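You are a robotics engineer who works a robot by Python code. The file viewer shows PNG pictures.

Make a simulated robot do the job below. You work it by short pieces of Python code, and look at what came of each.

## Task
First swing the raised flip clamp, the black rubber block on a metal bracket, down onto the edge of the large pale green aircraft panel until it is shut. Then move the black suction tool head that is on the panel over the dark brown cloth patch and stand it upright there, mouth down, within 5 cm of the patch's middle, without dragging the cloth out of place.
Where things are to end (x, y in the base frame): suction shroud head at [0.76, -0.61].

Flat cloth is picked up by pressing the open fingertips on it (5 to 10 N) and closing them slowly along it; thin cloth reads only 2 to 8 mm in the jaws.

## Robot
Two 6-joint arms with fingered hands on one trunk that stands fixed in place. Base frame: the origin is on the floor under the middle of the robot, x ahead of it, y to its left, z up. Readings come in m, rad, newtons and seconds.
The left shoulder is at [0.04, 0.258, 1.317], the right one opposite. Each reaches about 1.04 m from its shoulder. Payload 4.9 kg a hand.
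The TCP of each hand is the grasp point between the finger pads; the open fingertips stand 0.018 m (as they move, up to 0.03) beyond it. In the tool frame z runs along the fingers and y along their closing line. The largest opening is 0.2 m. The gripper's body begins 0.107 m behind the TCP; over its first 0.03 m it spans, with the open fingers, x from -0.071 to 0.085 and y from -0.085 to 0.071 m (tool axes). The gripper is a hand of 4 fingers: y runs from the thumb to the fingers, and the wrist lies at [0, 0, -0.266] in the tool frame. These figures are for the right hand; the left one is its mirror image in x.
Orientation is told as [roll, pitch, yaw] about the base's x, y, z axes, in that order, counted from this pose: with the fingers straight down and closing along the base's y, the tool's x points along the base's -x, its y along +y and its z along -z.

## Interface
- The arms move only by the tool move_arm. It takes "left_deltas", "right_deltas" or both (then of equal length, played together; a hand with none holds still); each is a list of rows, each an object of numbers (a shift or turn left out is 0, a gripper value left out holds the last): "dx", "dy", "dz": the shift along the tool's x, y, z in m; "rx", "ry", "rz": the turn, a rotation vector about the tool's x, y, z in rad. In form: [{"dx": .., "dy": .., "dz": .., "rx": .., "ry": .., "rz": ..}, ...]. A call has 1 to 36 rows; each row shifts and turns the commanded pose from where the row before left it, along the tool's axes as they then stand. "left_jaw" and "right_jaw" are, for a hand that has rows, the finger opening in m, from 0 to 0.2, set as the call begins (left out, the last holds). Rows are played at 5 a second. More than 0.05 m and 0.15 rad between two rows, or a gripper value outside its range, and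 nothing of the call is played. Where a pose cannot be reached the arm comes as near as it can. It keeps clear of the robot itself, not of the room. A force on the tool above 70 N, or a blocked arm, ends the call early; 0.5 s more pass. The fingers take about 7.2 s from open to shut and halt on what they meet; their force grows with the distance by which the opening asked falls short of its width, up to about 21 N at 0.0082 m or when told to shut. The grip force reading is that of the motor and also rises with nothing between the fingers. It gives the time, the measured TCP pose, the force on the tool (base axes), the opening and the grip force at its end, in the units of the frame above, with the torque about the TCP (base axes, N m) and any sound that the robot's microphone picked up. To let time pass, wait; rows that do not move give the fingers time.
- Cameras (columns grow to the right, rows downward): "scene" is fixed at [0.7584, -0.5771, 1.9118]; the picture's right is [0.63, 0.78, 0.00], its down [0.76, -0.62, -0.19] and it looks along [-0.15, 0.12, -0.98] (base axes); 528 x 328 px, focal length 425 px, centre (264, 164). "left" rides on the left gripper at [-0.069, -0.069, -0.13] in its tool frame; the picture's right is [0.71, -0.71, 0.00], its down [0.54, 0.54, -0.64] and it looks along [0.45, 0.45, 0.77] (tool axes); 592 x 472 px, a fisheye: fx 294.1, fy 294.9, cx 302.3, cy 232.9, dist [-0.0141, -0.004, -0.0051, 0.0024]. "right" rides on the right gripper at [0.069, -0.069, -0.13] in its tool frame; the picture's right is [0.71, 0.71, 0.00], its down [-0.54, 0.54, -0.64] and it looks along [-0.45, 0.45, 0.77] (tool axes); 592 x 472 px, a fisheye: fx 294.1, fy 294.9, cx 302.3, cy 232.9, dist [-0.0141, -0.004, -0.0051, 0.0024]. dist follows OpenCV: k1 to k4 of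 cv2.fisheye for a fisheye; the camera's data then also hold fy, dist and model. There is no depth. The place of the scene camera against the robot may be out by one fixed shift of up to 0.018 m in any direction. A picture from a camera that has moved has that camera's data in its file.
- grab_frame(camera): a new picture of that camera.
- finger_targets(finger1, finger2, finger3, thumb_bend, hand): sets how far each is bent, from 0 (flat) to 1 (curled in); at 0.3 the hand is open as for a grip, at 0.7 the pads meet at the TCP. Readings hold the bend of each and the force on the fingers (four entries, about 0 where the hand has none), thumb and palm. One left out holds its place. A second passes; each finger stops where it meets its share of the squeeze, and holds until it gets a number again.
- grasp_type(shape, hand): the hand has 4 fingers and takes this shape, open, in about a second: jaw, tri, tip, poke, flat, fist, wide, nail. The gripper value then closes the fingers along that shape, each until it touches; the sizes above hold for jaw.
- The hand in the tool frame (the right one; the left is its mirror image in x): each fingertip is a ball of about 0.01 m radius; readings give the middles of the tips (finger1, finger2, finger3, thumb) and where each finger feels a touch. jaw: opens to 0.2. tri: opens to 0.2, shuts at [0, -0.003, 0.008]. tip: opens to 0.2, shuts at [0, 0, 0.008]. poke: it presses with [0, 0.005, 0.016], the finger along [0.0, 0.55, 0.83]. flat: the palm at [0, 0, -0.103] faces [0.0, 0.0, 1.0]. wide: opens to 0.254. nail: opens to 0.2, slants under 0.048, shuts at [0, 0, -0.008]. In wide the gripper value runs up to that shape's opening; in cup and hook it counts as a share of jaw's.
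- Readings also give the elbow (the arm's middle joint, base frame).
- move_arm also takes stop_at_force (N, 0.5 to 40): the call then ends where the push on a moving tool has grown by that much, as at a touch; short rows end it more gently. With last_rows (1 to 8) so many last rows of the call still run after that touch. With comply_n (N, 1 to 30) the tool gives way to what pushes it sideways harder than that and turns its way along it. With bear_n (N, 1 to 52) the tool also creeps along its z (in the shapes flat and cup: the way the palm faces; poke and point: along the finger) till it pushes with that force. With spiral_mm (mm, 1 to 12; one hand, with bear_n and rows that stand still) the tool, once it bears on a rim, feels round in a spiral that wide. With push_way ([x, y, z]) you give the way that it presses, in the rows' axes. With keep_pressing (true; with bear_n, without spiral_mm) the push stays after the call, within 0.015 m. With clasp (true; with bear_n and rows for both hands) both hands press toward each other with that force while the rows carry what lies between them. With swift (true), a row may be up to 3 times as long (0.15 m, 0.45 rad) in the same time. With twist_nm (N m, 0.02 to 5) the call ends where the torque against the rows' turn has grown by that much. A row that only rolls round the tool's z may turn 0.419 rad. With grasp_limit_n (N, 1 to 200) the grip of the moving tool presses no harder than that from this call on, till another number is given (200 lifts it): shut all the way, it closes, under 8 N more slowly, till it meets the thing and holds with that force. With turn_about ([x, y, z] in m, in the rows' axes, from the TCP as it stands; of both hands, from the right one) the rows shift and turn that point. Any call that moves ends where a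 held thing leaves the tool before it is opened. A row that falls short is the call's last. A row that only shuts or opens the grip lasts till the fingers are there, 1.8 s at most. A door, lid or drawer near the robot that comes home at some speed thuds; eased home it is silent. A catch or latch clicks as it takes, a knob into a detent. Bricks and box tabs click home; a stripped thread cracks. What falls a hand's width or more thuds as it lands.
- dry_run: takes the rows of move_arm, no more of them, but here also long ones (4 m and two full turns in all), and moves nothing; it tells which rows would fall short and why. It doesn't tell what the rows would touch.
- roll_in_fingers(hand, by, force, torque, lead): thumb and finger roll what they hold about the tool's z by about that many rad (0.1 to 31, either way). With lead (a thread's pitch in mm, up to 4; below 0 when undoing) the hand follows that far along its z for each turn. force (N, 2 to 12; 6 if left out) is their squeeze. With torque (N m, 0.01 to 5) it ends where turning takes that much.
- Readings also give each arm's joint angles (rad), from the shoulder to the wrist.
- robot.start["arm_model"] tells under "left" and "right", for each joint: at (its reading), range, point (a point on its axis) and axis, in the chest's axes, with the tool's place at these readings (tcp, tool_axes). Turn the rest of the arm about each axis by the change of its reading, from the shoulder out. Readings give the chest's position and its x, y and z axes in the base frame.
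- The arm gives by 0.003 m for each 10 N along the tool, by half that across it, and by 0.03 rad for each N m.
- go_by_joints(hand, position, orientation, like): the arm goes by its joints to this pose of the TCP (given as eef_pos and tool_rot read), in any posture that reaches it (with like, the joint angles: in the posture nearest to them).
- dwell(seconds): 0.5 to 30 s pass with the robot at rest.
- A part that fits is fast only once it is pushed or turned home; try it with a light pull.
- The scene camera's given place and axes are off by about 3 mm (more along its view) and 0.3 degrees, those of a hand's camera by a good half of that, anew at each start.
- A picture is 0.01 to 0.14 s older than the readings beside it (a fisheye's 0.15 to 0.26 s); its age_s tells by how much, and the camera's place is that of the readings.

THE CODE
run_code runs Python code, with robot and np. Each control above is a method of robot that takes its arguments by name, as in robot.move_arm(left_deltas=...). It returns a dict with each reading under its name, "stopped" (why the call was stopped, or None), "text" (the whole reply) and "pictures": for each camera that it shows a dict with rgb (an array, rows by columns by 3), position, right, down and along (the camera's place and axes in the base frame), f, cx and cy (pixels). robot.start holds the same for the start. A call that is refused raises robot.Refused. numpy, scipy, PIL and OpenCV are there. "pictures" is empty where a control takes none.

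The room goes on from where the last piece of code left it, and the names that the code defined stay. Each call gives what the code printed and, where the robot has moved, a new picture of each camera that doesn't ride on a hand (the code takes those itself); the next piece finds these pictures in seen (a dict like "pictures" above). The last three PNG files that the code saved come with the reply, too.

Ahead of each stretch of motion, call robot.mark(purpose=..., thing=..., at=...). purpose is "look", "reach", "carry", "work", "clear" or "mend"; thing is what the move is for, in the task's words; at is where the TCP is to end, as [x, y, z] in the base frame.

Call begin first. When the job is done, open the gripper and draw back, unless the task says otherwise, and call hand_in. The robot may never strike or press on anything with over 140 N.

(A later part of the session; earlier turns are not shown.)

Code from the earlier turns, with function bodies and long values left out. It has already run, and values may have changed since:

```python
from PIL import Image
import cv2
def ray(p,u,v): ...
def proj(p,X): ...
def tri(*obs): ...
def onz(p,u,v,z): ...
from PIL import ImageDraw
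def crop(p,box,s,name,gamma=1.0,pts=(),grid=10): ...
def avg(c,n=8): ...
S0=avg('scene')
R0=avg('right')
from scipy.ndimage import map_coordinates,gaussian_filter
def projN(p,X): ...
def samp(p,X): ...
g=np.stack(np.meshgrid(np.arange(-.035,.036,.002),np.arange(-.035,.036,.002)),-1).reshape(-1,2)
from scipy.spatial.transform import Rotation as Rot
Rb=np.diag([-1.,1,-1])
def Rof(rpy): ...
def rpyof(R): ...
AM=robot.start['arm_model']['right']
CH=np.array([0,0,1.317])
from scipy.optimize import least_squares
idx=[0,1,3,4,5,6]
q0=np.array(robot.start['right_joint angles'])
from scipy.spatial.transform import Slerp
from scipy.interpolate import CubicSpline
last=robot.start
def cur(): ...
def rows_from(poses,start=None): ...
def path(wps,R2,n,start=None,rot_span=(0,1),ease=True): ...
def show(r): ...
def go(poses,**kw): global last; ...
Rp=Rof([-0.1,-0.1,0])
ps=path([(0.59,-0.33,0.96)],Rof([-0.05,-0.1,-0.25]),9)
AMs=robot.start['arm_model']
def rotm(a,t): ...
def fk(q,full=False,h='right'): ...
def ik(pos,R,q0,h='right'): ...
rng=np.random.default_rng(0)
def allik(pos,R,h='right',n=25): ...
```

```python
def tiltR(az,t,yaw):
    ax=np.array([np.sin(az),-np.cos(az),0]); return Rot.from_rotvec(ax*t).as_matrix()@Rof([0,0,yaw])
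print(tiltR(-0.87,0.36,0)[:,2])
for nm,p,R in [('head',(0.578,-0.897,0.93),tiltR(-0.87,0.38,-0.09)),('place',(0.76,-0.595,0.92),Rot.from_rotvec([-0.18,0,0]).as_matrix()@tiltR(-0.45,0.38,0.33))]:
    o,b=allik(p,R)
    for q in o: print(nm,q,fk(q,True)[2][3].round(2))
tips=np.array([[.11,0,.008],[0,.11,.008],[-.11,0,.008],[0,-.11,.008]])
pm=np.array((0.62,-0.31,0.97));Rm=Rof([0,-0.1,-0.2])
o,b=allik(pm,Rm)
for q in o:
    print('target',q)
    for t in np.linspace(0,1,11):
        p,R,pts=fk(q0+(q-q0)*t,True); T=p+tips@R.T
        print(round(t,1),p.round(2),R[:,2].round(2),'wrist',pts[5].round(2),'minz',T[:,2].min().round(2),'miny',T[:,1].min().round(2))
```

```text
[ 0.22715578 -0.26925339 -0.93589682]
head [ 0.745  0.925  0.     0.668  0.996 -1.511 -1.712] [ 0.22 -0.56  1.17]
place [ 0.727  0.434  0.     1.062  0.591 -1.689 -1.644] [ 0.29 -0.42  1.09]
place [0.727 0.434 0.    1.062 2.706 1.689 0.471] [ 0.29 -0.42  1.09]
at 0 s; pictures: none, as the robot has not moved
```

```python
qB=np.array([0.791,-0.101,0,0.919,0.473,-1.98,-0.863])
for p in [(0.62,-0.31,0.97),(0.66,-0.31,0.95),(0.68,-0.28,0.95),(0.751,-0.22,0.92),(0.62,-0.4,0.97),(0.66,-0.35,0.96)]:
    for pit in (-0.1,-0.25,-0.4):
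        print(p,pit,ik(np.array(p),Rof([0,pit,0]),qB))
```

```text
(0.62, -0.31, 0.97) -0.1 (array([ 0.511,  0.161,  0.   ,  1.699,  1.479, -2.862, -0.245]), 0.0186)
(0.62, -0.31, 0.97) -0.25 (array([ 0.443,  0.171,  0.   ,  1.823,  1.332, -2.698, -0.377]), 0.0)
(0.62, -0.31, 0.97) -0.4 (array([ 0.339,  0.201,  0.   ,  1.941,  1.112, -2.388, -0.594]), 0.0)
(0.66, -0.31, 0.95) -0.1 (array([ 0.609,  0.122,  0.   ,  1.519,  1.307, -2.745, -0.389]), 0.0)
(0.66, -0.31, 0.95) -0.25 (array([ 0.506,  0.142,  0.   ,  1.666,  1.118, -2.484, -0.585]), 0.0)
(0.66, -0.31, 0.95) -0.4 (array([ 0.4  ,  0.164,  0.   ,  1.792,  0.971, -2.242, -0.731]), 0.0)
(0.68, -0.28, 0.95) -0.1 (array([ 0.657,  0.048,  0.   ,  1.443,  1.164, -2.666, -0.458]), 0.0)
(0.68, -0.28, 0.95) -0.25 (array([ 0.553,  0.055,  0.   ,  1.598,  0.997, -2.442, -0.628]), 0.0)
(0.68, -0.28, 0.95) -0.4 (array([ 0.448,  0.064,  0.   ,  1.729,  0.855, -2.221, -0.771]), 0.0)
(0.751, -0.22, 0.92) -0.1 (array([ 0.83 , -0.064,  0.   ,  1.061,  0.758, -2.248, -0.732]), 0.0)
(0.751, -0.22, 0.92) -0.25 (array([ 0.703, -0.073,  0.   ,  1.262,  0.666, -2.127, -0.816]), 0.0)
(0.751, -0.22, 0.92) -0.4 (array([ 0.588, -0.082,  0.   ,  1.421,  0.563, -1.966, -0.915]), 0.0)
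(0.62, -0.4, 0.97) -0.1 (array([ 0.539,  0.381,  0.   ,  1.629,  1.69 , -2.862, -0.249]), 0.0012)
(0.62, -0.4, 0.97) -0.25 (array([ 0.432,  0.446,  0.   ,  1.764,  1.451, -2.496, -0.501]), 0.0)
(0.62, -0.4, 0.97) -0.4 (array([ 0.315,  0.526,  0.   ,  1.882,  1.301, -2.186, -0.646]), 0.0)
(0.66, -0.35, 0.96) -0.1 (array([ 0.624,  0.215,  0.   ,  1.506,  1.405, -2.755, -0.388]), 0.0)
(0.66, -0.35, 0.96) -0.25 (array([ 0.519,  0.249,  0.   ,  1.654,  1.227, -2.483, -0.578]), 0.0)
(0.66, -0.35, 0.96) -0.4 (array([ 0.411,  0.289,  0.   ,  1.78 ,  1.092, -2.232, -0.714]), 0.0)
at 0 s; pictures: none, as the robot has not moved
```

```python
for pm,Rm in [((0.63,-0.31,0.97),Rof([0,-0.3,0])),((0.63,-0.31,0.97),Rof([0,0,0])@np.eye(3) if 0 else Rot.from_rotvec([0,-0.3,0]).as_matrix()@Rof([0,0,-1.57]))]:
  o,b=allik(pm,Rm)
  for q in o:
    print('target',q)
    for t in np.linspace(0,1,11):
        p,R,pts=fk(q0+(q-q0)*t,True); T=p+tips@R.T
        print(round(t,1),p.round(2),R[:,2].round(2),'wrist',pts[5].round(2),'minz',T[:,2].min().round(2),'miny',T[:,1].min().round(2), rpyof(R).round(2))
```

```text
target [0.431 0.172 0.    1.83  2.293 2.562 0.585]
0.0 [ 0.49 -0.55  1.  ] [-0.  0. -1.] wrist [ 0.49 -0.55  1.27] minz 1.0 miny -0.65 [ 0.    0.   -0.46]
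0.1 [ 0.46 -0.43  1.03] [-0.04  0.53 -0.85] wrist [ 0.47 -0.57  1.25] minz 0.98 miny -0.5 [ 0.45  0.34 -0.51]
0.2 [ 0.45 -0.33  1.13] [-0.02  0.91 -0.4 ] wrist [ 0.46 -0.58  1.23] minz 1.04 miny -0.36 [ 1.06  0.59 -0.28]
0.3 [ 0.45 -0.31  1.27] [-0.01  0.98  0.2 ] wrist [ 0.46 -0.57  1.21] minz 1.18 miny -0.32 [1.81 0.58 0.15]
0.4 [ 0.44 -0.38  1.39] [-0.06  0.67  0.74] wrist [ 0.46 -0.56  1.19] minz 1.33 miny -0.44 [2.45 0.29 0.43]
0.5 [ 0.43 -0.51  1.44] [-0.15  0.1   0.98] wrist [ 0.47 -0.53  1.18] minz 1.43 miny -0.6 [ 2.98 -0.09  0.49]
0.6 [ 0.43 -0.64  1.39] [-0.21 -0.52  0.83] wrist [ 0.48 -0.5   1.17] minz 1.35 miny -0.73 [-2.71 -0.43  0.36]
0.7 [ 0.46 -0.71  1.25] [-0.16 -0.93  0.33] wrist [ 0.5  -0.46  1.16] minz 1.17 miny -0.76 [-1.98 -0.59  0.07]
0.8 [ 0.52 -0.67  1.1 ] [-0.   -0.96 -0.29] wrist [ 0.52 -0.41  1.17] minz 1.0 miny -0.7 [-1.23 -0.52 -0.18]
0.9 [ 0.59 -0.52  0.99] [ 0.19 -0.6  -0.78] wrist [ 0.54 -0.36  1.19] minz 0.92 miny -0.61 [-0.58 -0.37 -0.19]
1.0 [ 0.63 -0.31  0.97] [ 0.29  0.   -0.96] wrist [ 0.55 -0.31  1.22] minz 0.93 miny -0.42 [ 0.  -0.3  0. ]
target [ 0.431  0.172  0.     1.83   1.217 -2.562 -0.49 ]
0.0 [ 0.49 -0.55  1.  ] [-0.  0. -1.] wrist [ 0.49 -0.55  1.27] minz 1.0 miny -0.65 [ 0.    0.   -0.46]
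0.1 [ 0.57 -0.49  1.02] [ 0.38  0.31 -0.87] wrist [ 0.47 -0.57  1.25] minz 0.97 miny -0.58 [ 0.43 -0.28 -0.34]
0.2 [ 0.65 -0.46  1.09] [ 0.72  0.43 -0.55] wrist [ 0.46 -0.58  1.23] minz 1.02 miny -0.55 [ 0.81 -0.65 -0.51]
0.3 [ 0.71 -0.49  1.16] [ 0.93  0.31 -0.18] wrist [ 0.46 -0.57  1.21] minz 1.08 miny -0.58 [ 1.28 -0.89 -1.02]
0.4 [ 0.73 -0.56  1.2 ] [1.   0.   0.05] wrist [ 0.46 -0.56  1.19] minz 1.12 miny -0.65 [ 1.65 -0.91 -1.63]
0.5 [ 0.72 -0.62  1.19] [ 0.94 -0.33  0.04] wrist [ 0.47 -0.53  1.18] minz 1.1 miny -0.71 [ 1.64 -0.87 -1.96]
0.6 [ 0.7  -0.65  1.12] [ 0.82 -0.54 -0.17] wrist [ 0.48 -0.5   1.17] minz 1.03 miny -0.72 [ 1.29 -0.88 -1.94]
0.7 [ 0.68 -0.61  1.04] [ 0.68 -0.55 -0.48] wrist [ 0.5  -0.46  1.16] minz 0.95 miny -0.68 [ 0.75 -0.86 -1.57]
0.8 [ 0.66 -0.52  0.98] [ 0.54 -0.4  -0.74] wrist [ 0.52 -0.41  1.17] minz 0.9 miny -0.6 [ 0.28 -0.69 -1.06]
0.9 [ 0.64 -0.41  0.95] [ 0.4  -0.18 -0.9 ] wrist [ 0.54 -0.36  1.19] minz 0.9 miny -0.51 [ 0.06 -0.45 -0.55]
1.0 [ 0.63 -0.31  0.97] [ 0.3  -0.   -0.96] wrist [ 0.55 -0.31  1.22] minz 0.93 miny -0.42 [-0.  -0.3 -0. ]
target [ 0.432  0.172  0.     1.83   1.217 -2.562  1.08 ]
0.0 [ 0.49 -0.55  1.  ] [-0.  0. -1.] wrist [ 0.49 -0.55  1.27] minz 1.0 miny -0.65 [ 0.    0.   -0.46]
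0.1 [ 0.57 -0.49  1.02] [ 0.38  0.31 -0.87] wrist [ 0.47 -0.57  1.25] minz 0.97 miny -0.58 [ 0.47 -0.21 -0.49]
0.2 [ 0.65 -0.46  1.09] [ 0.72  0.43 -0.55] wrist [ 0.46 -0.58  1.23] minz 1.0 miny -0.53 [ 0.93 -0.41 -0.74]
0.3 [ 0.71 -0.49  1.16] [ 0.93  0.31 -0.18] wrist [ 0.46 -0.57  1.21] minz 1.07 miny -0.58 [ 1.37 -0.44 -1.17]
0.4 [ 0.73 -0.56  1.21] [1.   0.   0.05] wrist [ 0.46 -0.56  1.19] minz 1.1 miny -0.66 [ 1.62 -0.29 -1.58]
0.5 [ 0.72 -0.62  1.19] [ 0.94 -0.33  0.04] wrist [ 0.47 -0.53  1.18] minz 1.08 miny -0.73 [ 1.61 -0.09 -1.91]
0.6 [ 0.7  -0.65  1.12] [ 0.82 -0.54 -0.17] wrist [ 0.48 -0.5   1.17] minz 1.01 miny -0.74 [ 1.4   0.04 -2.16]
0.7 [ 0.68 -0.61  1.04] [ 0.68 -0.55 -0.48] wrist [ 0.5  -0.46  1.16] minz 0.94 miny -0.7 [ 1.07  0.05 -2.28]
0.8 [ 0.66 -0.52  0.98] [ 0.54 -0.4  -0.74] wrist [ 0.52 -0.41  1.17] minz 0.9 miny -0.61 [ 0.74  0.   -2.21]
0.9 [ 0.65 -0.41  0.96] [ 0.4  -0.18 -0.9 ] wrist [ 0.54 -0.36  1.19] minz 0.9 miny -0.52 [ 0.46 -0.02 -1.96]
1.0 [ 0.63 -0.31  0.97] [ 0.3  -0.   -0.96] wrist [ 0.55 -0.31  1.22] minz 0.93 miny -0.42 [ 0.3  -0.   -1.57]
target [0.432 0.172 0.    1.83  2.293 2.562 2.155]
0.0 [ 0.49 -0.55  1.  ] [-0.  0. -1.] wrist [ 0.49 -0.55  1.27] minz 1.0 miny -0.65 [ 0.    0.   -0.46]
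0.1 [ 0.46 -0.43  1.03] [-0.04  0.53 -0.85] wrist [ 0.47 -0.57  1.25] minz 0.98 miny -0.5 [ 0.4   0.4  -0.67]
0.2 [ 0.45 -0.33  1.13] [-0.02  0.91 -0.4 ] wrist [ 0.46 -0.58  1.23] minz 1.04 miny -0.36 [ 0.91  0.85 -0.51]
0.3 [ 0.45 -0.31  1.27] [-0.01  0.98  0.2 ] wrist [ 0.46 -0.57  1.21] minz 1.17 miny -0.32 [1.97 1.03 0.36]
0.4 [ 0.44 -0.38  1.39] [-0.06  0.67  0.74] wrist [ 0.46 -0.56  1.19] minz 1.33 miny -0.45 [2.73 0.63 1.03]
0.5 [ 0.43 -0.51  1.44] [-0.15  0.1   0.98] wrist [ 0.47 -0.53  1.18] minz 1.43 miny -0.61 [2.97 0.05 1.27]
0.6 [ 0.43 -0.64  1.39] [-0.21 -0.52  0.83] wrist [ 0.48 -0.5   1.17] minz 1.33 miny -0.74 [ 3.   -0.58  1.44]
0.7 [ 0.46 -0.71  1.25] [-0.16 -0.93  0.33] wrist [ 0.5  -0.46  1.16] minz 1.15 miny -0.75 [ 2.72 -1.2   1.84]
0.8 [ 0.52 -0.67  1.1 ] [-0.   -0.96 -0.29] wrist [ 0.52 -0.41  1.17] minz 0.99 miny -0.71 [ 0.66 -1.2  -2.26]
0.9 [ 0.59 -0.52  0.99] [ 0.2  -0.6  -0.78] wrist [ 0.54 -0.36  1.19] minz 0.92 miny -0.62 [ 0.34 -0.6  -1.82]
1.0 [ 0.63 -0.31  0.97] [ 0.3   0.   -0.96] wrist [ 0.55 -0.31  1.22] minz 0.93 miny -0.42 [ 0.3   0.   -1.57]
at 0 s; pictures: none, as the robot has not moved
```

```python
robot.mark(purpose='reach',thing='flip clamp',at=[0.63,-0.31,0.97])
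try:
    last=robot.go_by_joints(hand='right',position=[0.63,-0.31,0.97],orientation=[0,-0.3,0],like=[0.431,0.172,0,1.83,1.217,-2.562,-0.49]); show(last)
    R1=avg('right'); crop(R1,(0,0,592,472),2,'a.png',0.7,grid=50)
except robot.Refused as e: print('refused',e)
```

```text
stopped: None
time: 8.5
right_eef_pos: [0.6304, -0.3101, 0.9705]
right_tool_rot: [-0.002, -0.297, 0.001]
right_ft_force: [-0.6, 0.6, -0.7]
right_moment: [0.0, 0.0, -0.06]
right_opening: 0.1999
right_gripper_force: 0.2
right_shape: jaw
right_bend: [0.3, 0.3, 0.3, 0.3]
right_finger forces: [0.1, 0.0, 0.1, 0.0, 0.0, 0.0]
right_fingertips: [[0.1088, -0.0002, 0.0079], [0.0008, 0.1085, 0.0079], [-0.1093, -0.0001, 0.0085], [0.0, -0.1094, 0.008]]
right_joint angles: [0.433, 0.171, 0.0, 1.829, 1.218, -2.564, -0.489]
right_elbow: [0.224, -0.3204, 0.9969]
at 9 s; pictures: scene, a.png
```

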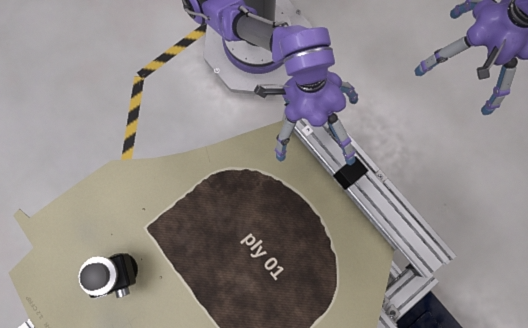

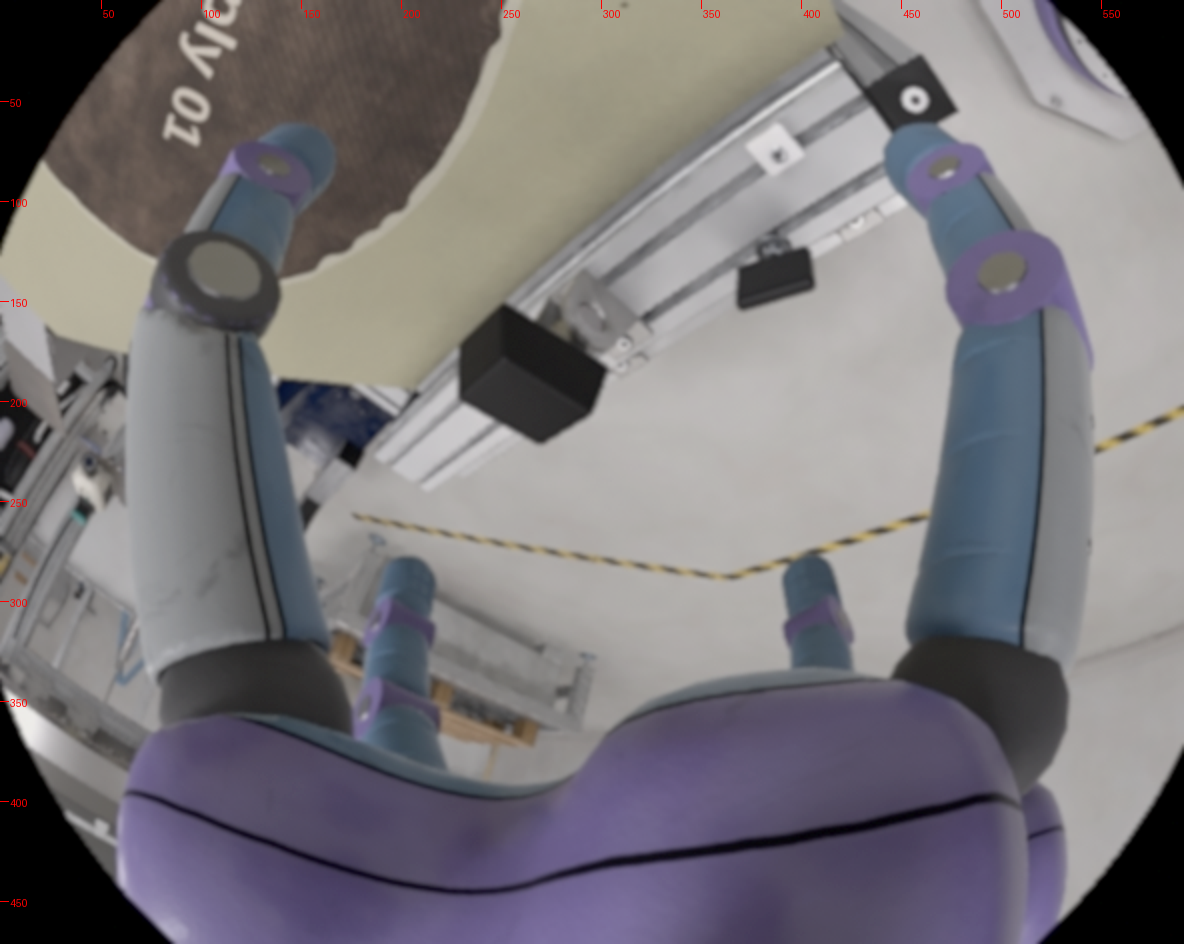

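```python
R1=avg('right',16)
crop(R1,(220,120,340,230),10,'a.png',0.7)
def rect(p,x,name,yr=(-0.2,-0.38),zr=(0.9,0.72),n=900,gamma=0.8):
    Y,Z=np.meshgrid(np.linspace(*yr,n),np.linspace(*zr,n)); X=np.stack([np.full_like(Y,x),Y,Z],-1).reshape(-1,3)
    u,v=projN(p,X); a=cv2.remap(p['rgb'],u.reshape(n,n).astype('f4'),v.reshape(n,n).astype('f4'),cv2.INTER_CUBIC)
    a=cv2.addWeighted(a,2.0,cv2.GaussianBlur(a,(0,0),14),-1.0,0)
    im=Image.fromarray(((a/255.)**gamma*255).astype('u1'));d=ImageDraw.Draw(im)
    for y in np.arange(min(yr),max(yr),0.01):
        X=(y-yr[0])/(yr[1]-yr[0])*n;d.line([X,0,X,10],fill='red');d.text((X,10),'%.2f'%y,fill='red')
    for z in np.arange(min(zr),max(zr),0.01):
        X=(z-zr[0])/(zr[1]-zr[0])*n;d.line([0,X,10,X],fill='red');d.text((10,X),'%.2f'%z,fill='red')
    im.save(name)
rect(R1,0.728,'b.png')
print(tri((S0,332.7,175),(R1,252,151)),tri((S0,339,169),(R1,251.5,180)),tri((S0,355,155.7),(R1,295,205)),tri((S0,367.7,170),(R1,270.5,221)),tri((S0,350.7,183.8),(R1,230,198)),sep='\n')
print(tri((R0,388,271.5),(R1,291,134.5)))
```

```text
(array([ 0.7278, -0.3271,  0.8414]), [0.0002, 0.0002])
(array([ 0.7272, -0.3134,  0.876 ]), [0.0, 0.0])
(array([ 0.7264, -0.2575,  0.8658]), [0.0002, 0.0002])
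(array([ 0.7737, -0.2556,  0.8641]), [0.0005, 0.0005])
(array([ 0.7732, -0.3132,  0.8726]), [0.0011, 0.0011])
(array([ 0.7398, -0.2884,  0.7511]), [0.0003, 0.0003])
at 9 s; pictures: a.png, b.png
```

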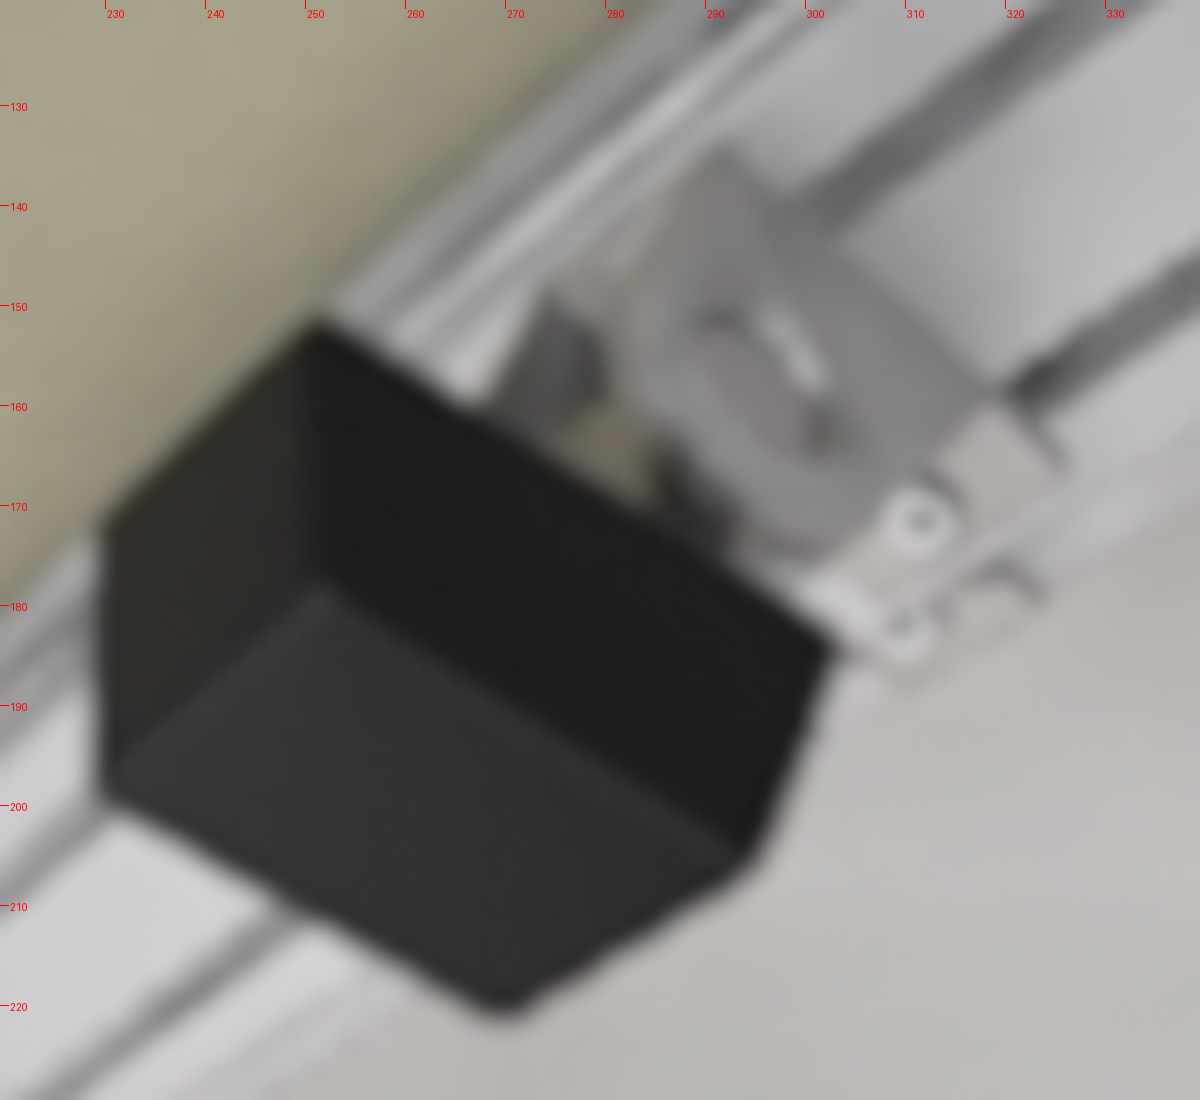

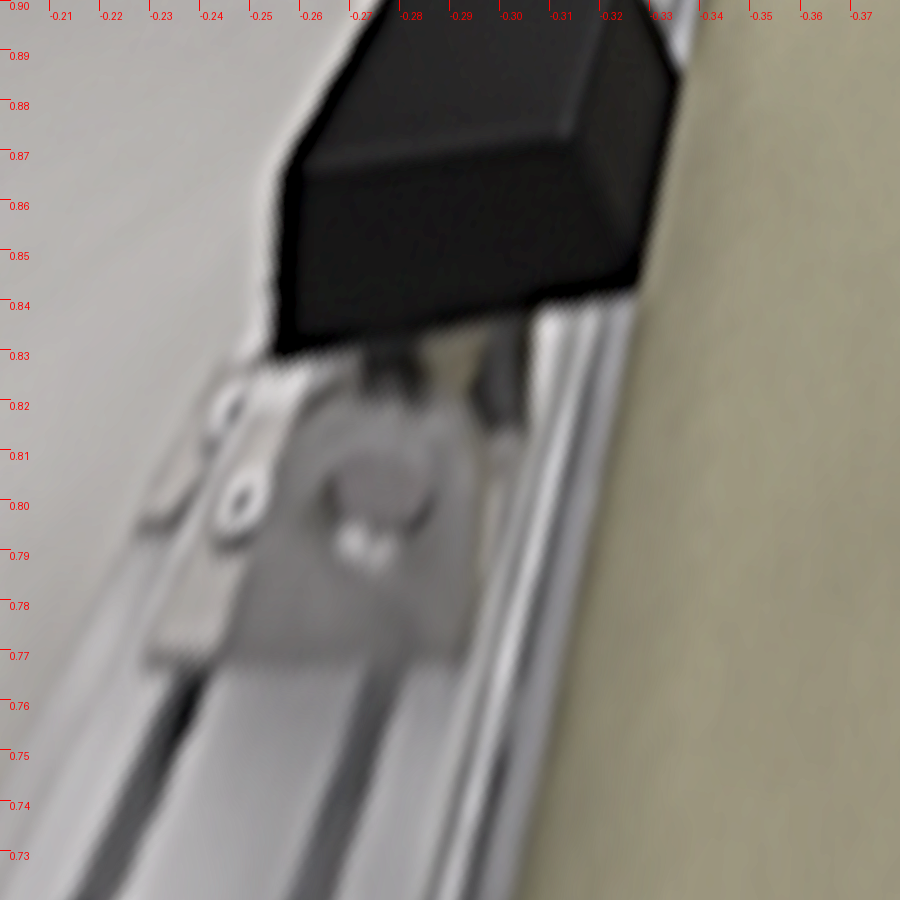

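```python
Rp=Rof([-0.22,-0.1,0])
tcp=np.array([0.7505,-0.230,0.856])-Rp@np.array([0,0.075,0.017]); print(tcp)
ps=path([tcp+[-0.03,0,0.042],tcp],Rp,13)
t=robot.dry_run(right_deltas=rows_from(ps))['text'];print(t)
if 'fall short' not in t:
    robot.mark(purpose='reach',thing='flip clamp',at=tcp.round(3).tolist())
    go(ps,right_jaw=0.13)
    R2=avg('right'); crop(R2,(0,0,592,472),2,'a.png',0.7,grid=50); rect(R2,0.728,'b.png')
```

```text
[ 0.74720974 -0.29948241  0.88879283]
every row is in reach
right fingertips at the last pose, as now bent (base frame): [[0.639, -0.301, 0.87], [0.75, -0.195, 0.857], [0.856, -0.301, 0.892], [0.745, -0.408, 0.904]]
stopped: None
time: 11.5
right_eef_pos: [0.7483, -0.3, 0.8894]
right_tool_rot: [-0.22, -0.104, 0.002]
right_ft_force: [0.2, 0.6, 0.2]
right_moment: [-0.03, 0.01, 0.0]
right_opening: 0.1305
right_gripper_force: 0.1
right_shape: jaw
right_bend: [0.44, 0.44, 0.44, 0.44]
right_finger forces: [0.1, 0.0, 0.0, 0.0, 0.0, 0.1]
right_fingertips: [[0.0746, 0.0, 0.0074], [0.0, 0.0747, 0.0082], [-0.0745, 0.0001, 0.008], [-0.0005, -0.0751, 0.0088]]
right_joint angles: [0.787, -0.026, 0.0, 1.044, 0.496, -2.138, -0.855]
right_elbow: [0.3257, -0.2489, 1.0757]
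right joints allow a turn about the tool's z of: [3.84, -2.094]
at 12 s; pictures: scene, a.png, b.png
```

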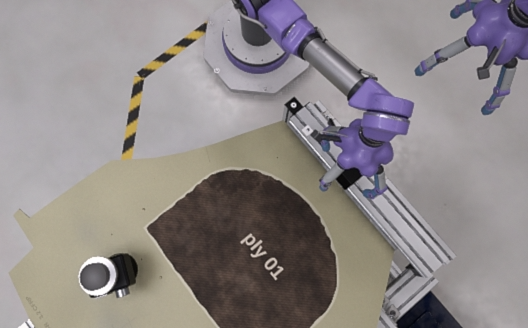

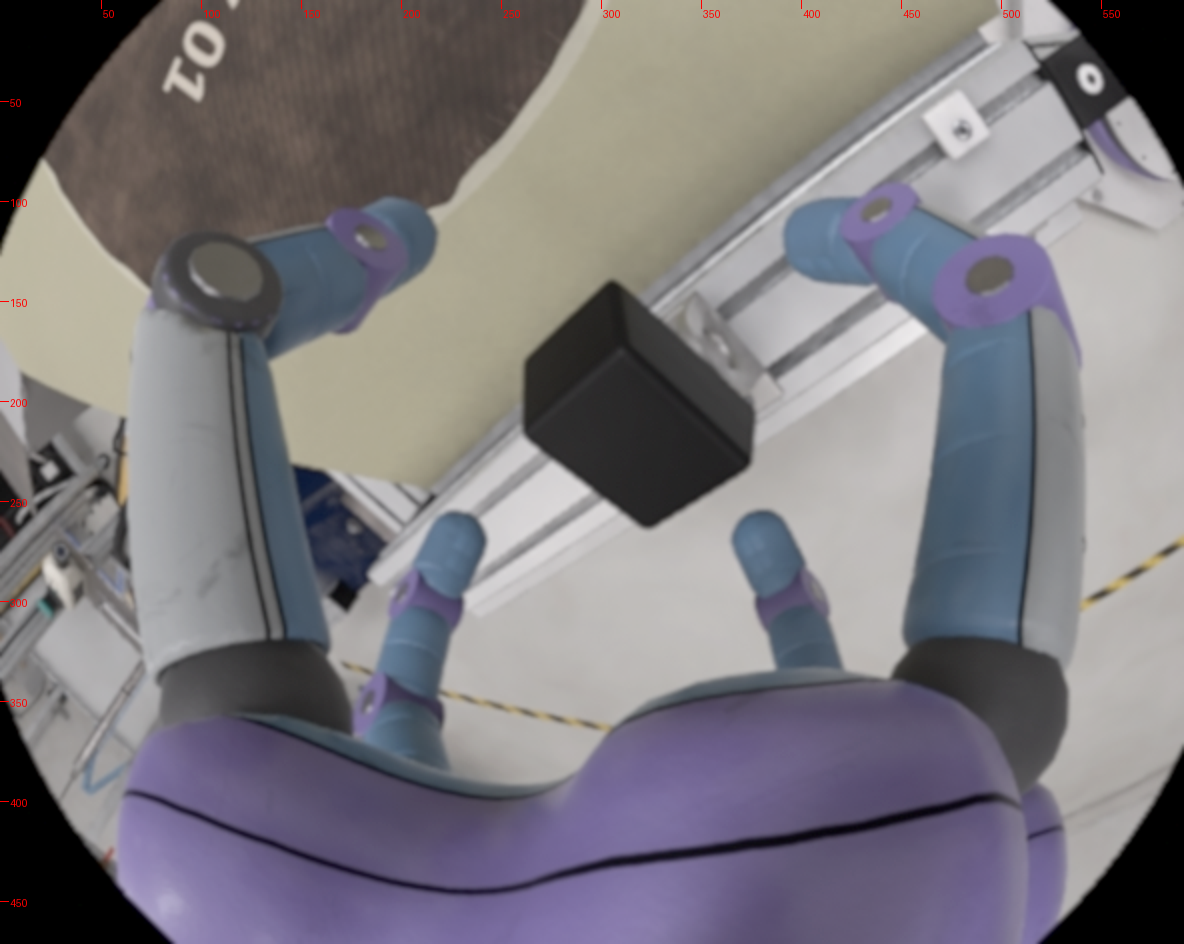

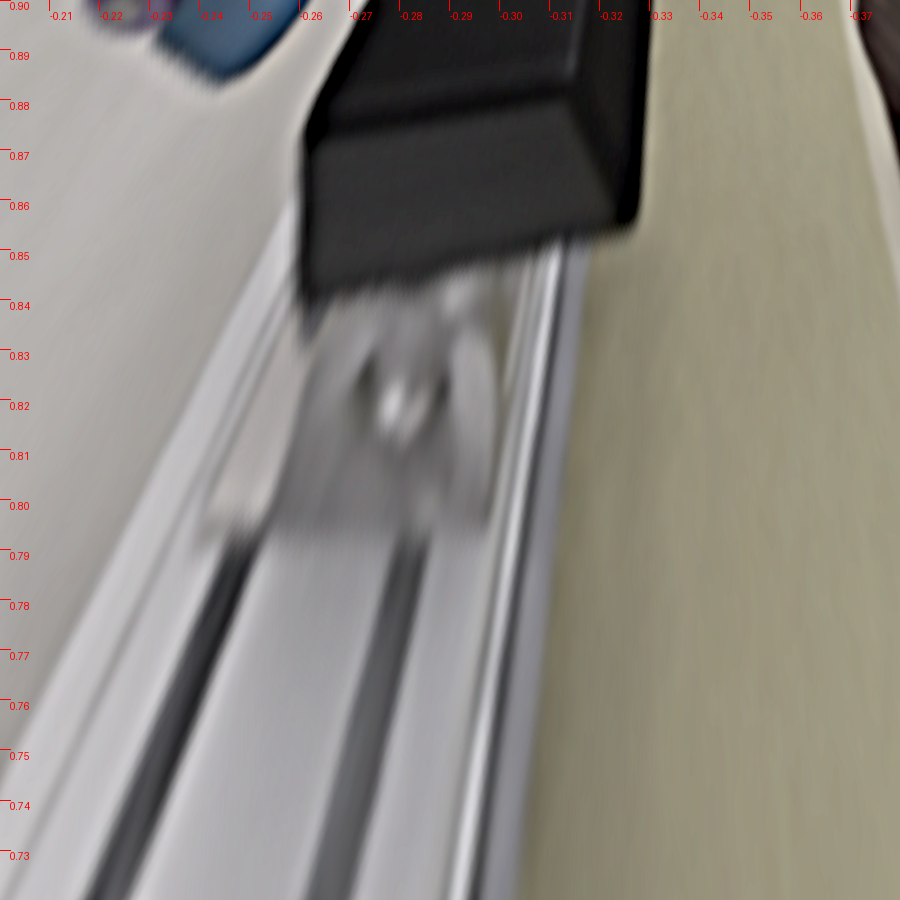

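```python
def fromrect(p,y,z,x=0.728): return (p,*proj(p,[x,y,z]))
for nm,a,b in [('pin',(-0.276,0.8015),(-0.2815,0.829)),('pinlight',(-0.2705,0.791),(-0.278,0.819)),('base f',(-0.293,0.766),(-0.298,0.793)),('base b',(-0.243,0.767),(-0.253,0.794)),('fb',(-0.3275,0.842),(-0.327,0.853)),('bb',(-0.255,0.828),(-0.26,0.839)),('ft',(-0.314,0.873),(-0.3135,0.881)),('bt',(-0.2575,0.866),(-0.2605,0.873))]:
    print(nm,tri(fromrect(R1,*a),fromrect(R2,*b)))
def tipsW():
    p,R=cur(); return (p+np.array(last['right_fingertips'])@R.T).round(4)
print(tipsW())
crop(R2,(250,120,420,300),6,'a.png',0.7,pts=tipsW())
```

```text
pin (array([ 0.7442, -0.2674,  0.7798]), [0.0004, 0.0004])
pinlight (array([ 0.7433, -0.2628,  0.7697]), [0.0005, 0.0005])
base f (array([ 0.7403, -0.2889,  0.7476]), [0.001, 0.001])
base b (array([ 0.7408, -0.235 ,  0.7475]), [0.0006, 0.0006])
fb (array([ 0.7352, -0.3257,  0.8338]), [0.0, 0.0])
bb (array([ 0.7346, -0.2514,  0.82  ]), [0.0004, 0.0004])
ft (array([ 0.7347, -0.3114,  0.8663]), [0.0005, 0.0005])
bt (array([ 0.7332, -0.2543,  0.8607]), [0.0002, 0.0002])
[[ 0.6749 -0.3018  0.8745]
 [ 0.7507 -0.2289  0.8652]
 [ 0.8232 -0.3015  0.8893]
 [ 0.7481 -0.3752  0.8972]]
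at 12 s; pictures: a.png
```

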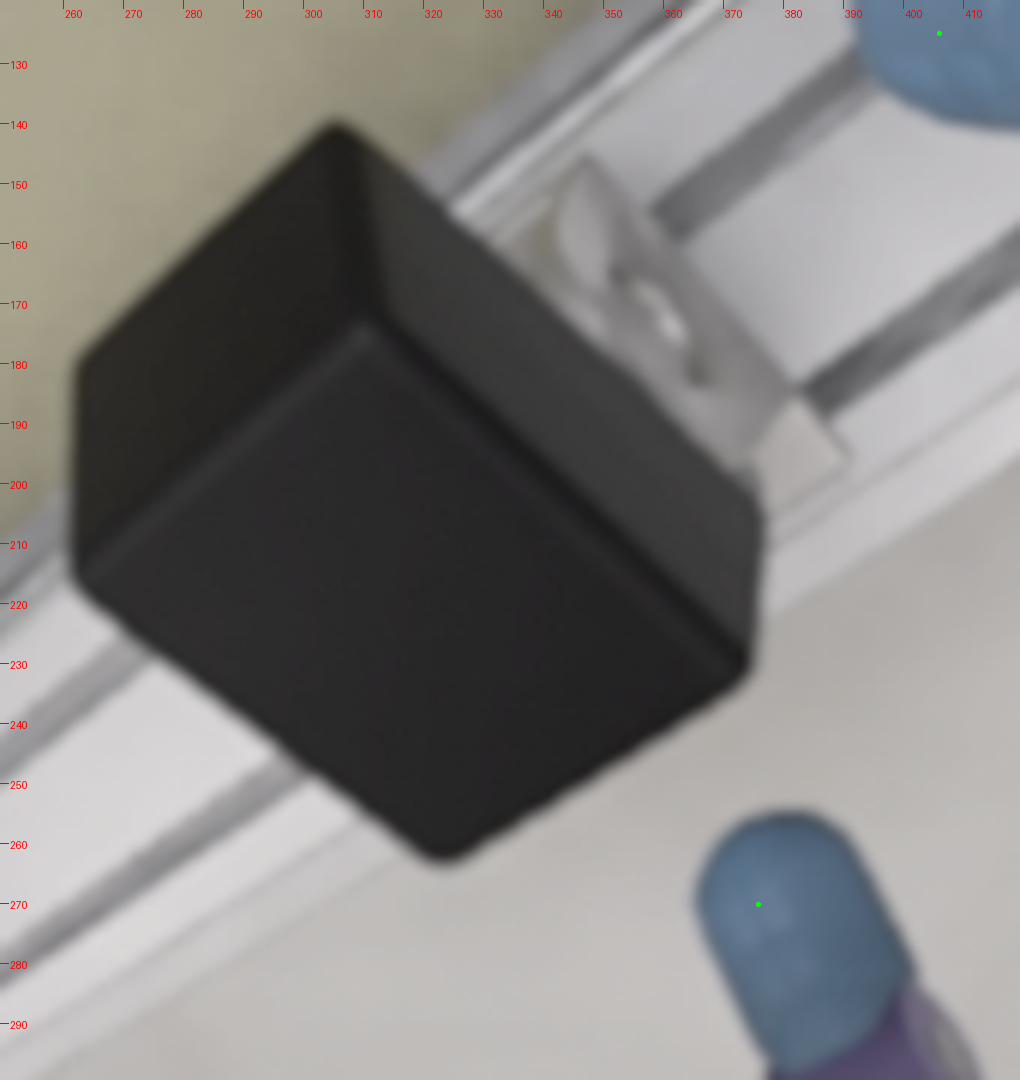

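```python
p,Rp=cur(); off=Rp@np.array(last['right_fingertips'][1])
H=np.array([0.757,-0.267,0.780])
def ball(a,r=0.069): a=np.radians(a); return H+r*np.array([0,-np.sin(a),np.cos(a)])
pts=[np.array([0.754,-0.230,0.855]),np.array([0.757,-0.234,0.846])]+[ball(a) for a in np.arange(-20,79,7)]
ps=[(b-off,Rp) for b in pts]
t=robot.dry_run(right_deltas=rows_from(ps))['text'];print(t)
if 'fall short' not in t:
    robot.mark(purpose='work',thing='flip clamp',at=(ball(66)-off).round(3).tolist())
    go(ps,stop_at_force=10)
    T=tipsW();print(T,np.degrees(np.arctan2(H[1]-T[1,1],T[1,2]-H[2])))
    R3=avg('right'); crop(R3,(0,0,592,472),2,'a.png',0.7,grid=50); rect(R3,0.734,'b.png',yr=(-0.22,-0.40),zr=(0.88,0.70))
```

```text
every row is in reach
right fingertips at the last pose, as now bent (base frame): [[0.679, -0.407, 0.802], [0.755, -0.333, 0.794], [0.828, -0.407, 0.817], [0.752, -0.48, 0.825]]
stopped: stopped in row 17 (right hand): the force on the tool changed by as much as was asked; the commanded pose now lies on the row's line, as far along as the tool got
time: 18.0
right_eef_pos: [0.7547, -0.3997, 0.8321]
right_tool_rot: [-0.203, -0.105, 0.004]
right_ft_force: [-0.8, -0.6, 2.7]
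right_moment: [0.28, 0.05, 0.06]
right_opening: 0.1306
right_gripper_force: 0.0
right_shape: jaw
right_bend: [0.44, 0.44, 0.44, 0.44]
right_finger forces: [0.0, 3.2, 0.0, 0.0, 0.0, 0.0]
right_fingertips: [[0.0746, 0.0, 0.0074], [0.0, 0.0747, 0.0082], [-0.0745, 0.0001, 0.008], [-0.0005, -0.0751, 0.0088]]
right_touch: [-, [0.006, 0.0773, 0.02], -, -]
right_joint angles: [0.805, 0.134, 0.0, 0.862, 0.499, -1.876, -1.061]
right_elbow: [0.3279, -0.3084, 1.0855]
right joints allow a turn about the tool's z of: [4.014, -1.92]
heard: click
stopped in row 17 (right hand): the force on the tool changed by as much as was asked; the commanded pose now lies on the row's line, as far along as the tool got
[[ 0.6813 -0.4015  0.8171]
 [ 0.7568 -0.3282  0.8091]
 [ 0.8296 -0.4009  0.8321]
 [ 0.7548 -0.475   0.8386]] 64.569370453899
at 18 s; pictures: scene, a.png, b.png
```

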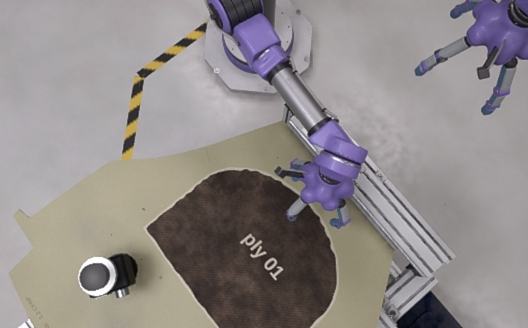

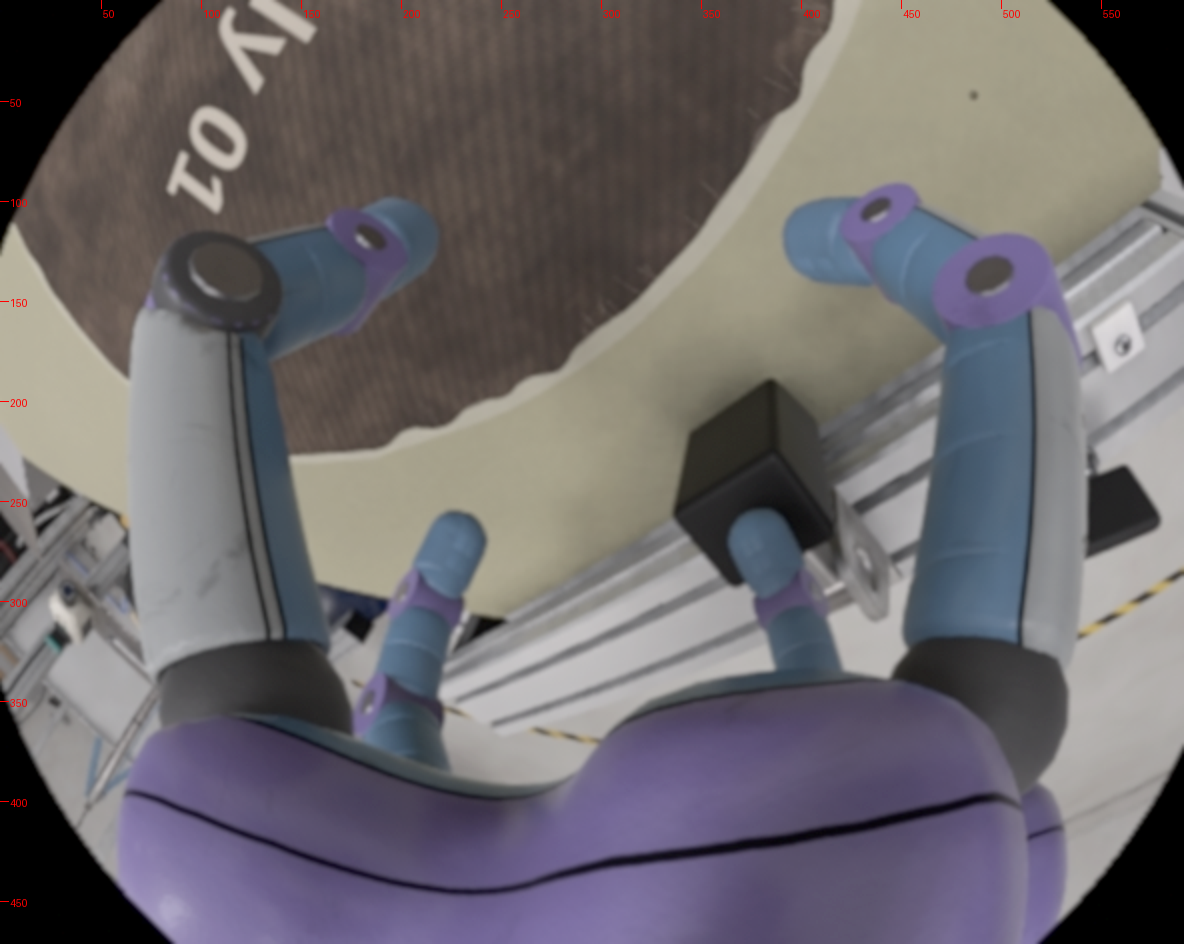

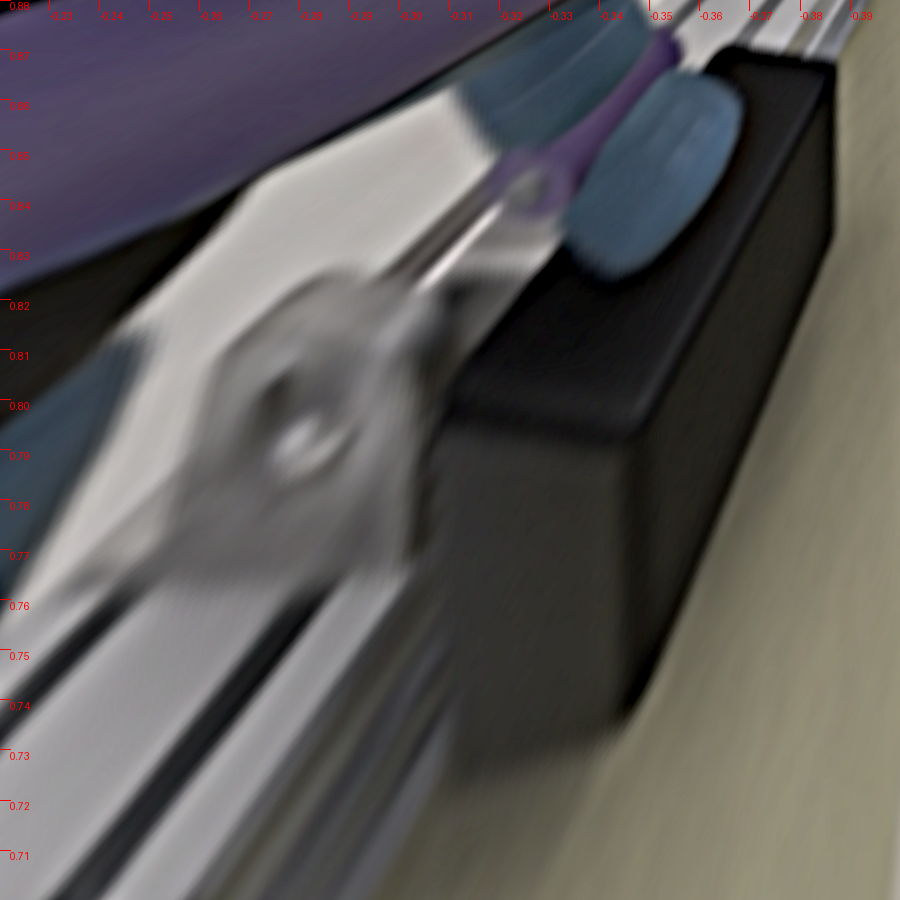

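```python
K=[(tri((R0,466,179.7),(R1,457.3,49.3),(R2,545.3,39)),(293.2,104.3)),
   (tri((R0,435.3,217),(R1,389.5,77),(R2,481,64.5),(R3,561,172)),(307.5,129)),
   (tri((R0,375,196.2),(R1,311.8,2),(R3,486.5,47.4)),(277,156.8)),
   (tri((R1,270,221.5),(R2,323,263.5)),(367.7,170)),
   (tri((R1,251.5,151),(R2,305.3,139.7)),(332.7,175)),
   (tri((R0,216.5,286),(R1,99.5,73.5),(R2,100,51),(R3,109,106.5)),(276.3,279.5)),
   (tri((R0,234.5,284.5),(R1,99.5,73.5),(R2,100,51),(R3,109,106.5)),(283,269.5)),
   (tri((R0,216.5,286),(R1,81,70),(R2,81,42.5),(R3,83,96)),(276.3,279.5))]
for k in K: print(k, (proj(S0,k[0][0])-k[1]).round(1))
```

```text
((array([ 0.5045, -0.2606,  0.7491]), [0.0003, 0.0003, 0.0005]), (293.2, 104.3)) [1.2 1.7]
((array([ 0.5885, -0.2763,  0.7547]), [0.0004, 0.0008, 0.0007, 0.0007]), (307.5, 129)) [1.8 1.9]
((array([ 0.5953, -0.3941,  0.7427]), [0.0008, 0.0009, 0.0013]), (277, 156.8)) [1.3 2.5]
((array([ 0.7854, -0.25  ,  0.8553]), [0.0003, 0.0003]), (367.7, 170)) [4.  2.6]
((array([ 0.7376, -0.3254,  0.8309]), [0.0004, 0.0004]), (332.7, 175)) [2.4 3.1]
((array([ 0.8737, -0.5985,  0.7528]), [0.0141, 0.0096, 0.0078, 0.0044]), (276.3, 279.5)) [8.9 7.5]
((array([ 0.8436, -0.5723,  0.779 ]), [0.0022, 0.0017, 0.0016, 0.0022]), (283, 269.5)) [3.1 2.5]
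((array([ 0.85  , -0.6047,  0.7879]), [0.002, 0.0024, 0.0014, 0.0006]), (276.3, 279.5)) [1.8 2.9]
at 18 s; pictures: none, as the robot has not moved
```

```python
G=[K[i] for i in (0,1,2,3,4,6,7)]
def shifted(p,s): q=dict(p);q['position']=p['position']+s;return q
s=least_squares(lambda s:np.r_[np.concatenate([proj(shifted(S0,s),k[0][0])-k[1] for k in G]),s*60],np.zeros(3));SH=s.x;print(SH,s.fun.round(1))
Sc=shifted(S0,SH)
for nm,a,b in [('topA',(121.5,254.8),(39,158)),('topB',(128.5,285),(37.5,197)),('botB',(135,282.5),(57.5,180)),('botA',(128,254),(63,141)),('dot',(111.3,234),(78.3,73)),('p',(240.7,242.5),(217.5,236))]:
    print(nm,tri((Sc,*a),(R0,*b)))
# ring fit
def circ(c,r,n=np.array([0,-0.05,1]),N=360):
    n=n/np.linalg.norm(n);a=np.cross(n,[1,0,0]);a/=np.linalg.norm(a);b=np.cross(n,a);t=np.linspace(0,2*np.pi,N)[:,None]
    return c+r*(a*np.cos(t)+b*np.sin(t))
def fitcirc(obs,x0,n=np.array([0,-0.05,1])):
    def f(x):
        o=[]
        for p,u,v in obs:
            O,d=ray(p,u,v);X=O+d*((x[:3]-O)@n)/(d@n);o.append(np.linalg.norm(X-x[:3])-x[3])
        return o
    s=least_squares(f,x0);return s.x.round(4),s.fun.round(4)
print('ring top',fitcirc([(Sc,78,276),(Sc,97,256),(Sc,115.5,275),(Sc,96,295.5),(R0,2,152),(R0,10,170),(R0,15,190),(R0,12,203)],[.58,-.9,.95,.04]))
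print('base',fitcirc([(Sc,137,268),(Sc,132,256.5),(Sc,120,252.5),(Sc,135.5,276),(R0,61,102),(R0,72,109),(R0,79,124),(R0,65,156)],[.58,-.9,.8,.04]))
print(onz(Sc,89,296.5,0.895),onz(R0,3,128,0.897))
```

```text
[ 0.00910862 -0.0004667   0.00555488] [-0.8 -0.1 -0.3 -0.1 -0.7  0.3  1.2  0.1 -0.1  0.6  0.9 -0.6 -0.4 -0.2
  0.5 -0.   0.3]
topA (array([ 0.5705, -0.8501,  0.9006]), [0.0024, 0.0024])
topB (array([ 0.6371, -0.877 ,  0.8963]), [0.0008, 0.0008])
botB (array([ 0.6373, -0.8735,  0.851 ]), [0.0004, 0.0004])
botA (array([ 0.5707, -0.8484,  0.8525]), [0.0011, 0.0011])
dot (array([ 0.493 , -0.8653,  0.7993]), [0.0001, 0.0001])
p (array([ 0.7201, -0.6182,  0.7866]), [0.0006, 0.0006])
ring top (array([ 0.5809, -0.9085,  0.9379,  0.0424]), array([-0.0013,  0.0002,  0.0014,  0.0007,  0.0025, -0.0017, -0.0018,
       -0.0001]))
base (array([ 0.582 , -0.8998,  0.8027,  0.0448]), array([-0.0003,  0.0004, -0.0008, -0.0012, -0.0004,  0.0009,  0.0003,
        0.001 ]))
[ 0.6012 -0.9625  0.895 ] [ 0.5395 -0.9338  0.897 ]
at 18 s; pictures: none, as the robot has not moved
```

```python
Rg=tiltR(-0.87,0.38,-0.09)
for z in (0.96,0.94,0.92): print(ik(np.array([0.586,-0.906,z]),Rg,[0.745,0.925,0,0.668,0.996,-1.511,-1.712]))
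pre=np.array([0.586,-0.906,0.945])-0.11*Rg[:,2]; print(pre)
ps=path([(0.748,-0.412,0.89),(0.67,-0.60,1.03),(0.578,-0.82,1.065),pre],Rg,20,rot_span=(0.06,0.8))
t=robot.dry_run(right_deltas=rows_from(ps))['text'];print(t)
q=np.array(last['right_joint angles'])
for p,R in ps:
    q,e=ik(p,R,q);print(p.round(3),q,e)
print(max(np.linalg.norm([r['dx'],r['dy'],r['dz']]) for r in rows_from(ps)))
```

```text
(array([ 0.87 ,  0.916,  0.   ,  0.59 ,  0.935, -1.54 , -1.748]), 0.0)
(array([ 0.868,  0.902,  0.   ,  0.549,  0.91 , -1.485, -1.778]), 0.0)
(array([ 0.878,  0.887,  0.   ,  0.495,  0.878, -1.425, -1.815]), 0.0)
[ 0.55969027 -0.87481442  1.04715311]
every row is in reach
right fingertips at the last pose, as now bent (base frame): [[0.485, -0.87, 1.026], [0.567, -0.803, 1.026], [0.63, -0.878, 1.066], [0.548, -0.946, 1.066]]
[ 0.753 -0.402  0.847] [ 0.805  0.14   0.     0.897  0.53  -1.928 -1.042] 0.0
[ 0.751 -0.406  0.867] [ 0.804  0.149  0.     0.946  0.572 -1.997 -1.016] 0.0
[ 0.748 -0.412  0.889] [ 0.799  0.163  0.     1.01   0.62  -2.071 -0.983] 0.0
[ 0.743 -0.423  0.913] [ 0.793  0.185  0.     1.076  0.678 -2.148 -0.948] 0.0
[ 0.736 -0.439  0.936] [ 0.786  0.22   0.     1.14   0.747 -2.221 -0.915] 0.0
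[ 0.727 -0.462  0.959] [ 0.777  0.268  0.     1.2    0.827 -2.288 -0.885] 0.0
[ 0.715 -0.491  0.979] [ 0.767  0.331  0.     1.253  0.914 -2.342 -0.861] 0.0
[ 0.702 -0.524  0.998] [ 0.754  0.407  0.     1.296  1.004 -2.377 -0.846] 0.0
[ 0.687 -0.56   1.014] [ 0.739  0.494  0.     1.328  1.089 -2.389 -0.844] 0.0
[ 0.671 -0.598  1.029] [ 0.721  0.587  0.     1.347  1.165 -2.378 -0.857] 0.0
[ 0.655 -0.635  1.043] [ 0.703  0.68   0.     1.355  1.228 -2.347 -0.884] 0.0
[ 0.639 -0.671  1.055] [ 0.683  0.771  0.     1.352  1.278 -2.297 -0.924] 0.0
[ 0.624 -0.705  1.063] [ 0.661  0.855  0.     1.338  1.313 -2.233 -0.976] 0.0
[ 0.61  -0.738  1.069] [ 0.637  0.93   0.     1.313  1.336 -2.158 -1.037] 0.0
[ 0.598 -0.768  1.071] [ 0.614  0.992  0.     1.278  1.349 -2.079 -1.104] 0.0
[ 0.587 -0.796  1.069] [ 0.609  1.031  0.     1.223  1.35  -2.019 -1.18 ] 0.0
[ 0.577 -0.822  1.065] [ 0.611  1.056  0.     1.163  1.339 -1.962 -1.255] 0.0
[ 0.57  -0.843  1.058] [ 0.619  1.068  0.     1.103  1.321 -1.912 -1.327] 0.0
[ 0.564 -0.861  1.052] [ 0.633  1.073  0.     1.046  1.299 -1.87  -1.389] 0.0
[ 0.56  -0.875  1.047] [ 0.649  1.074  0.     0.999  1.279 -1.839 -1.439] 0.0
0.043450162525736975
at 18 s; pictures: scene
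```

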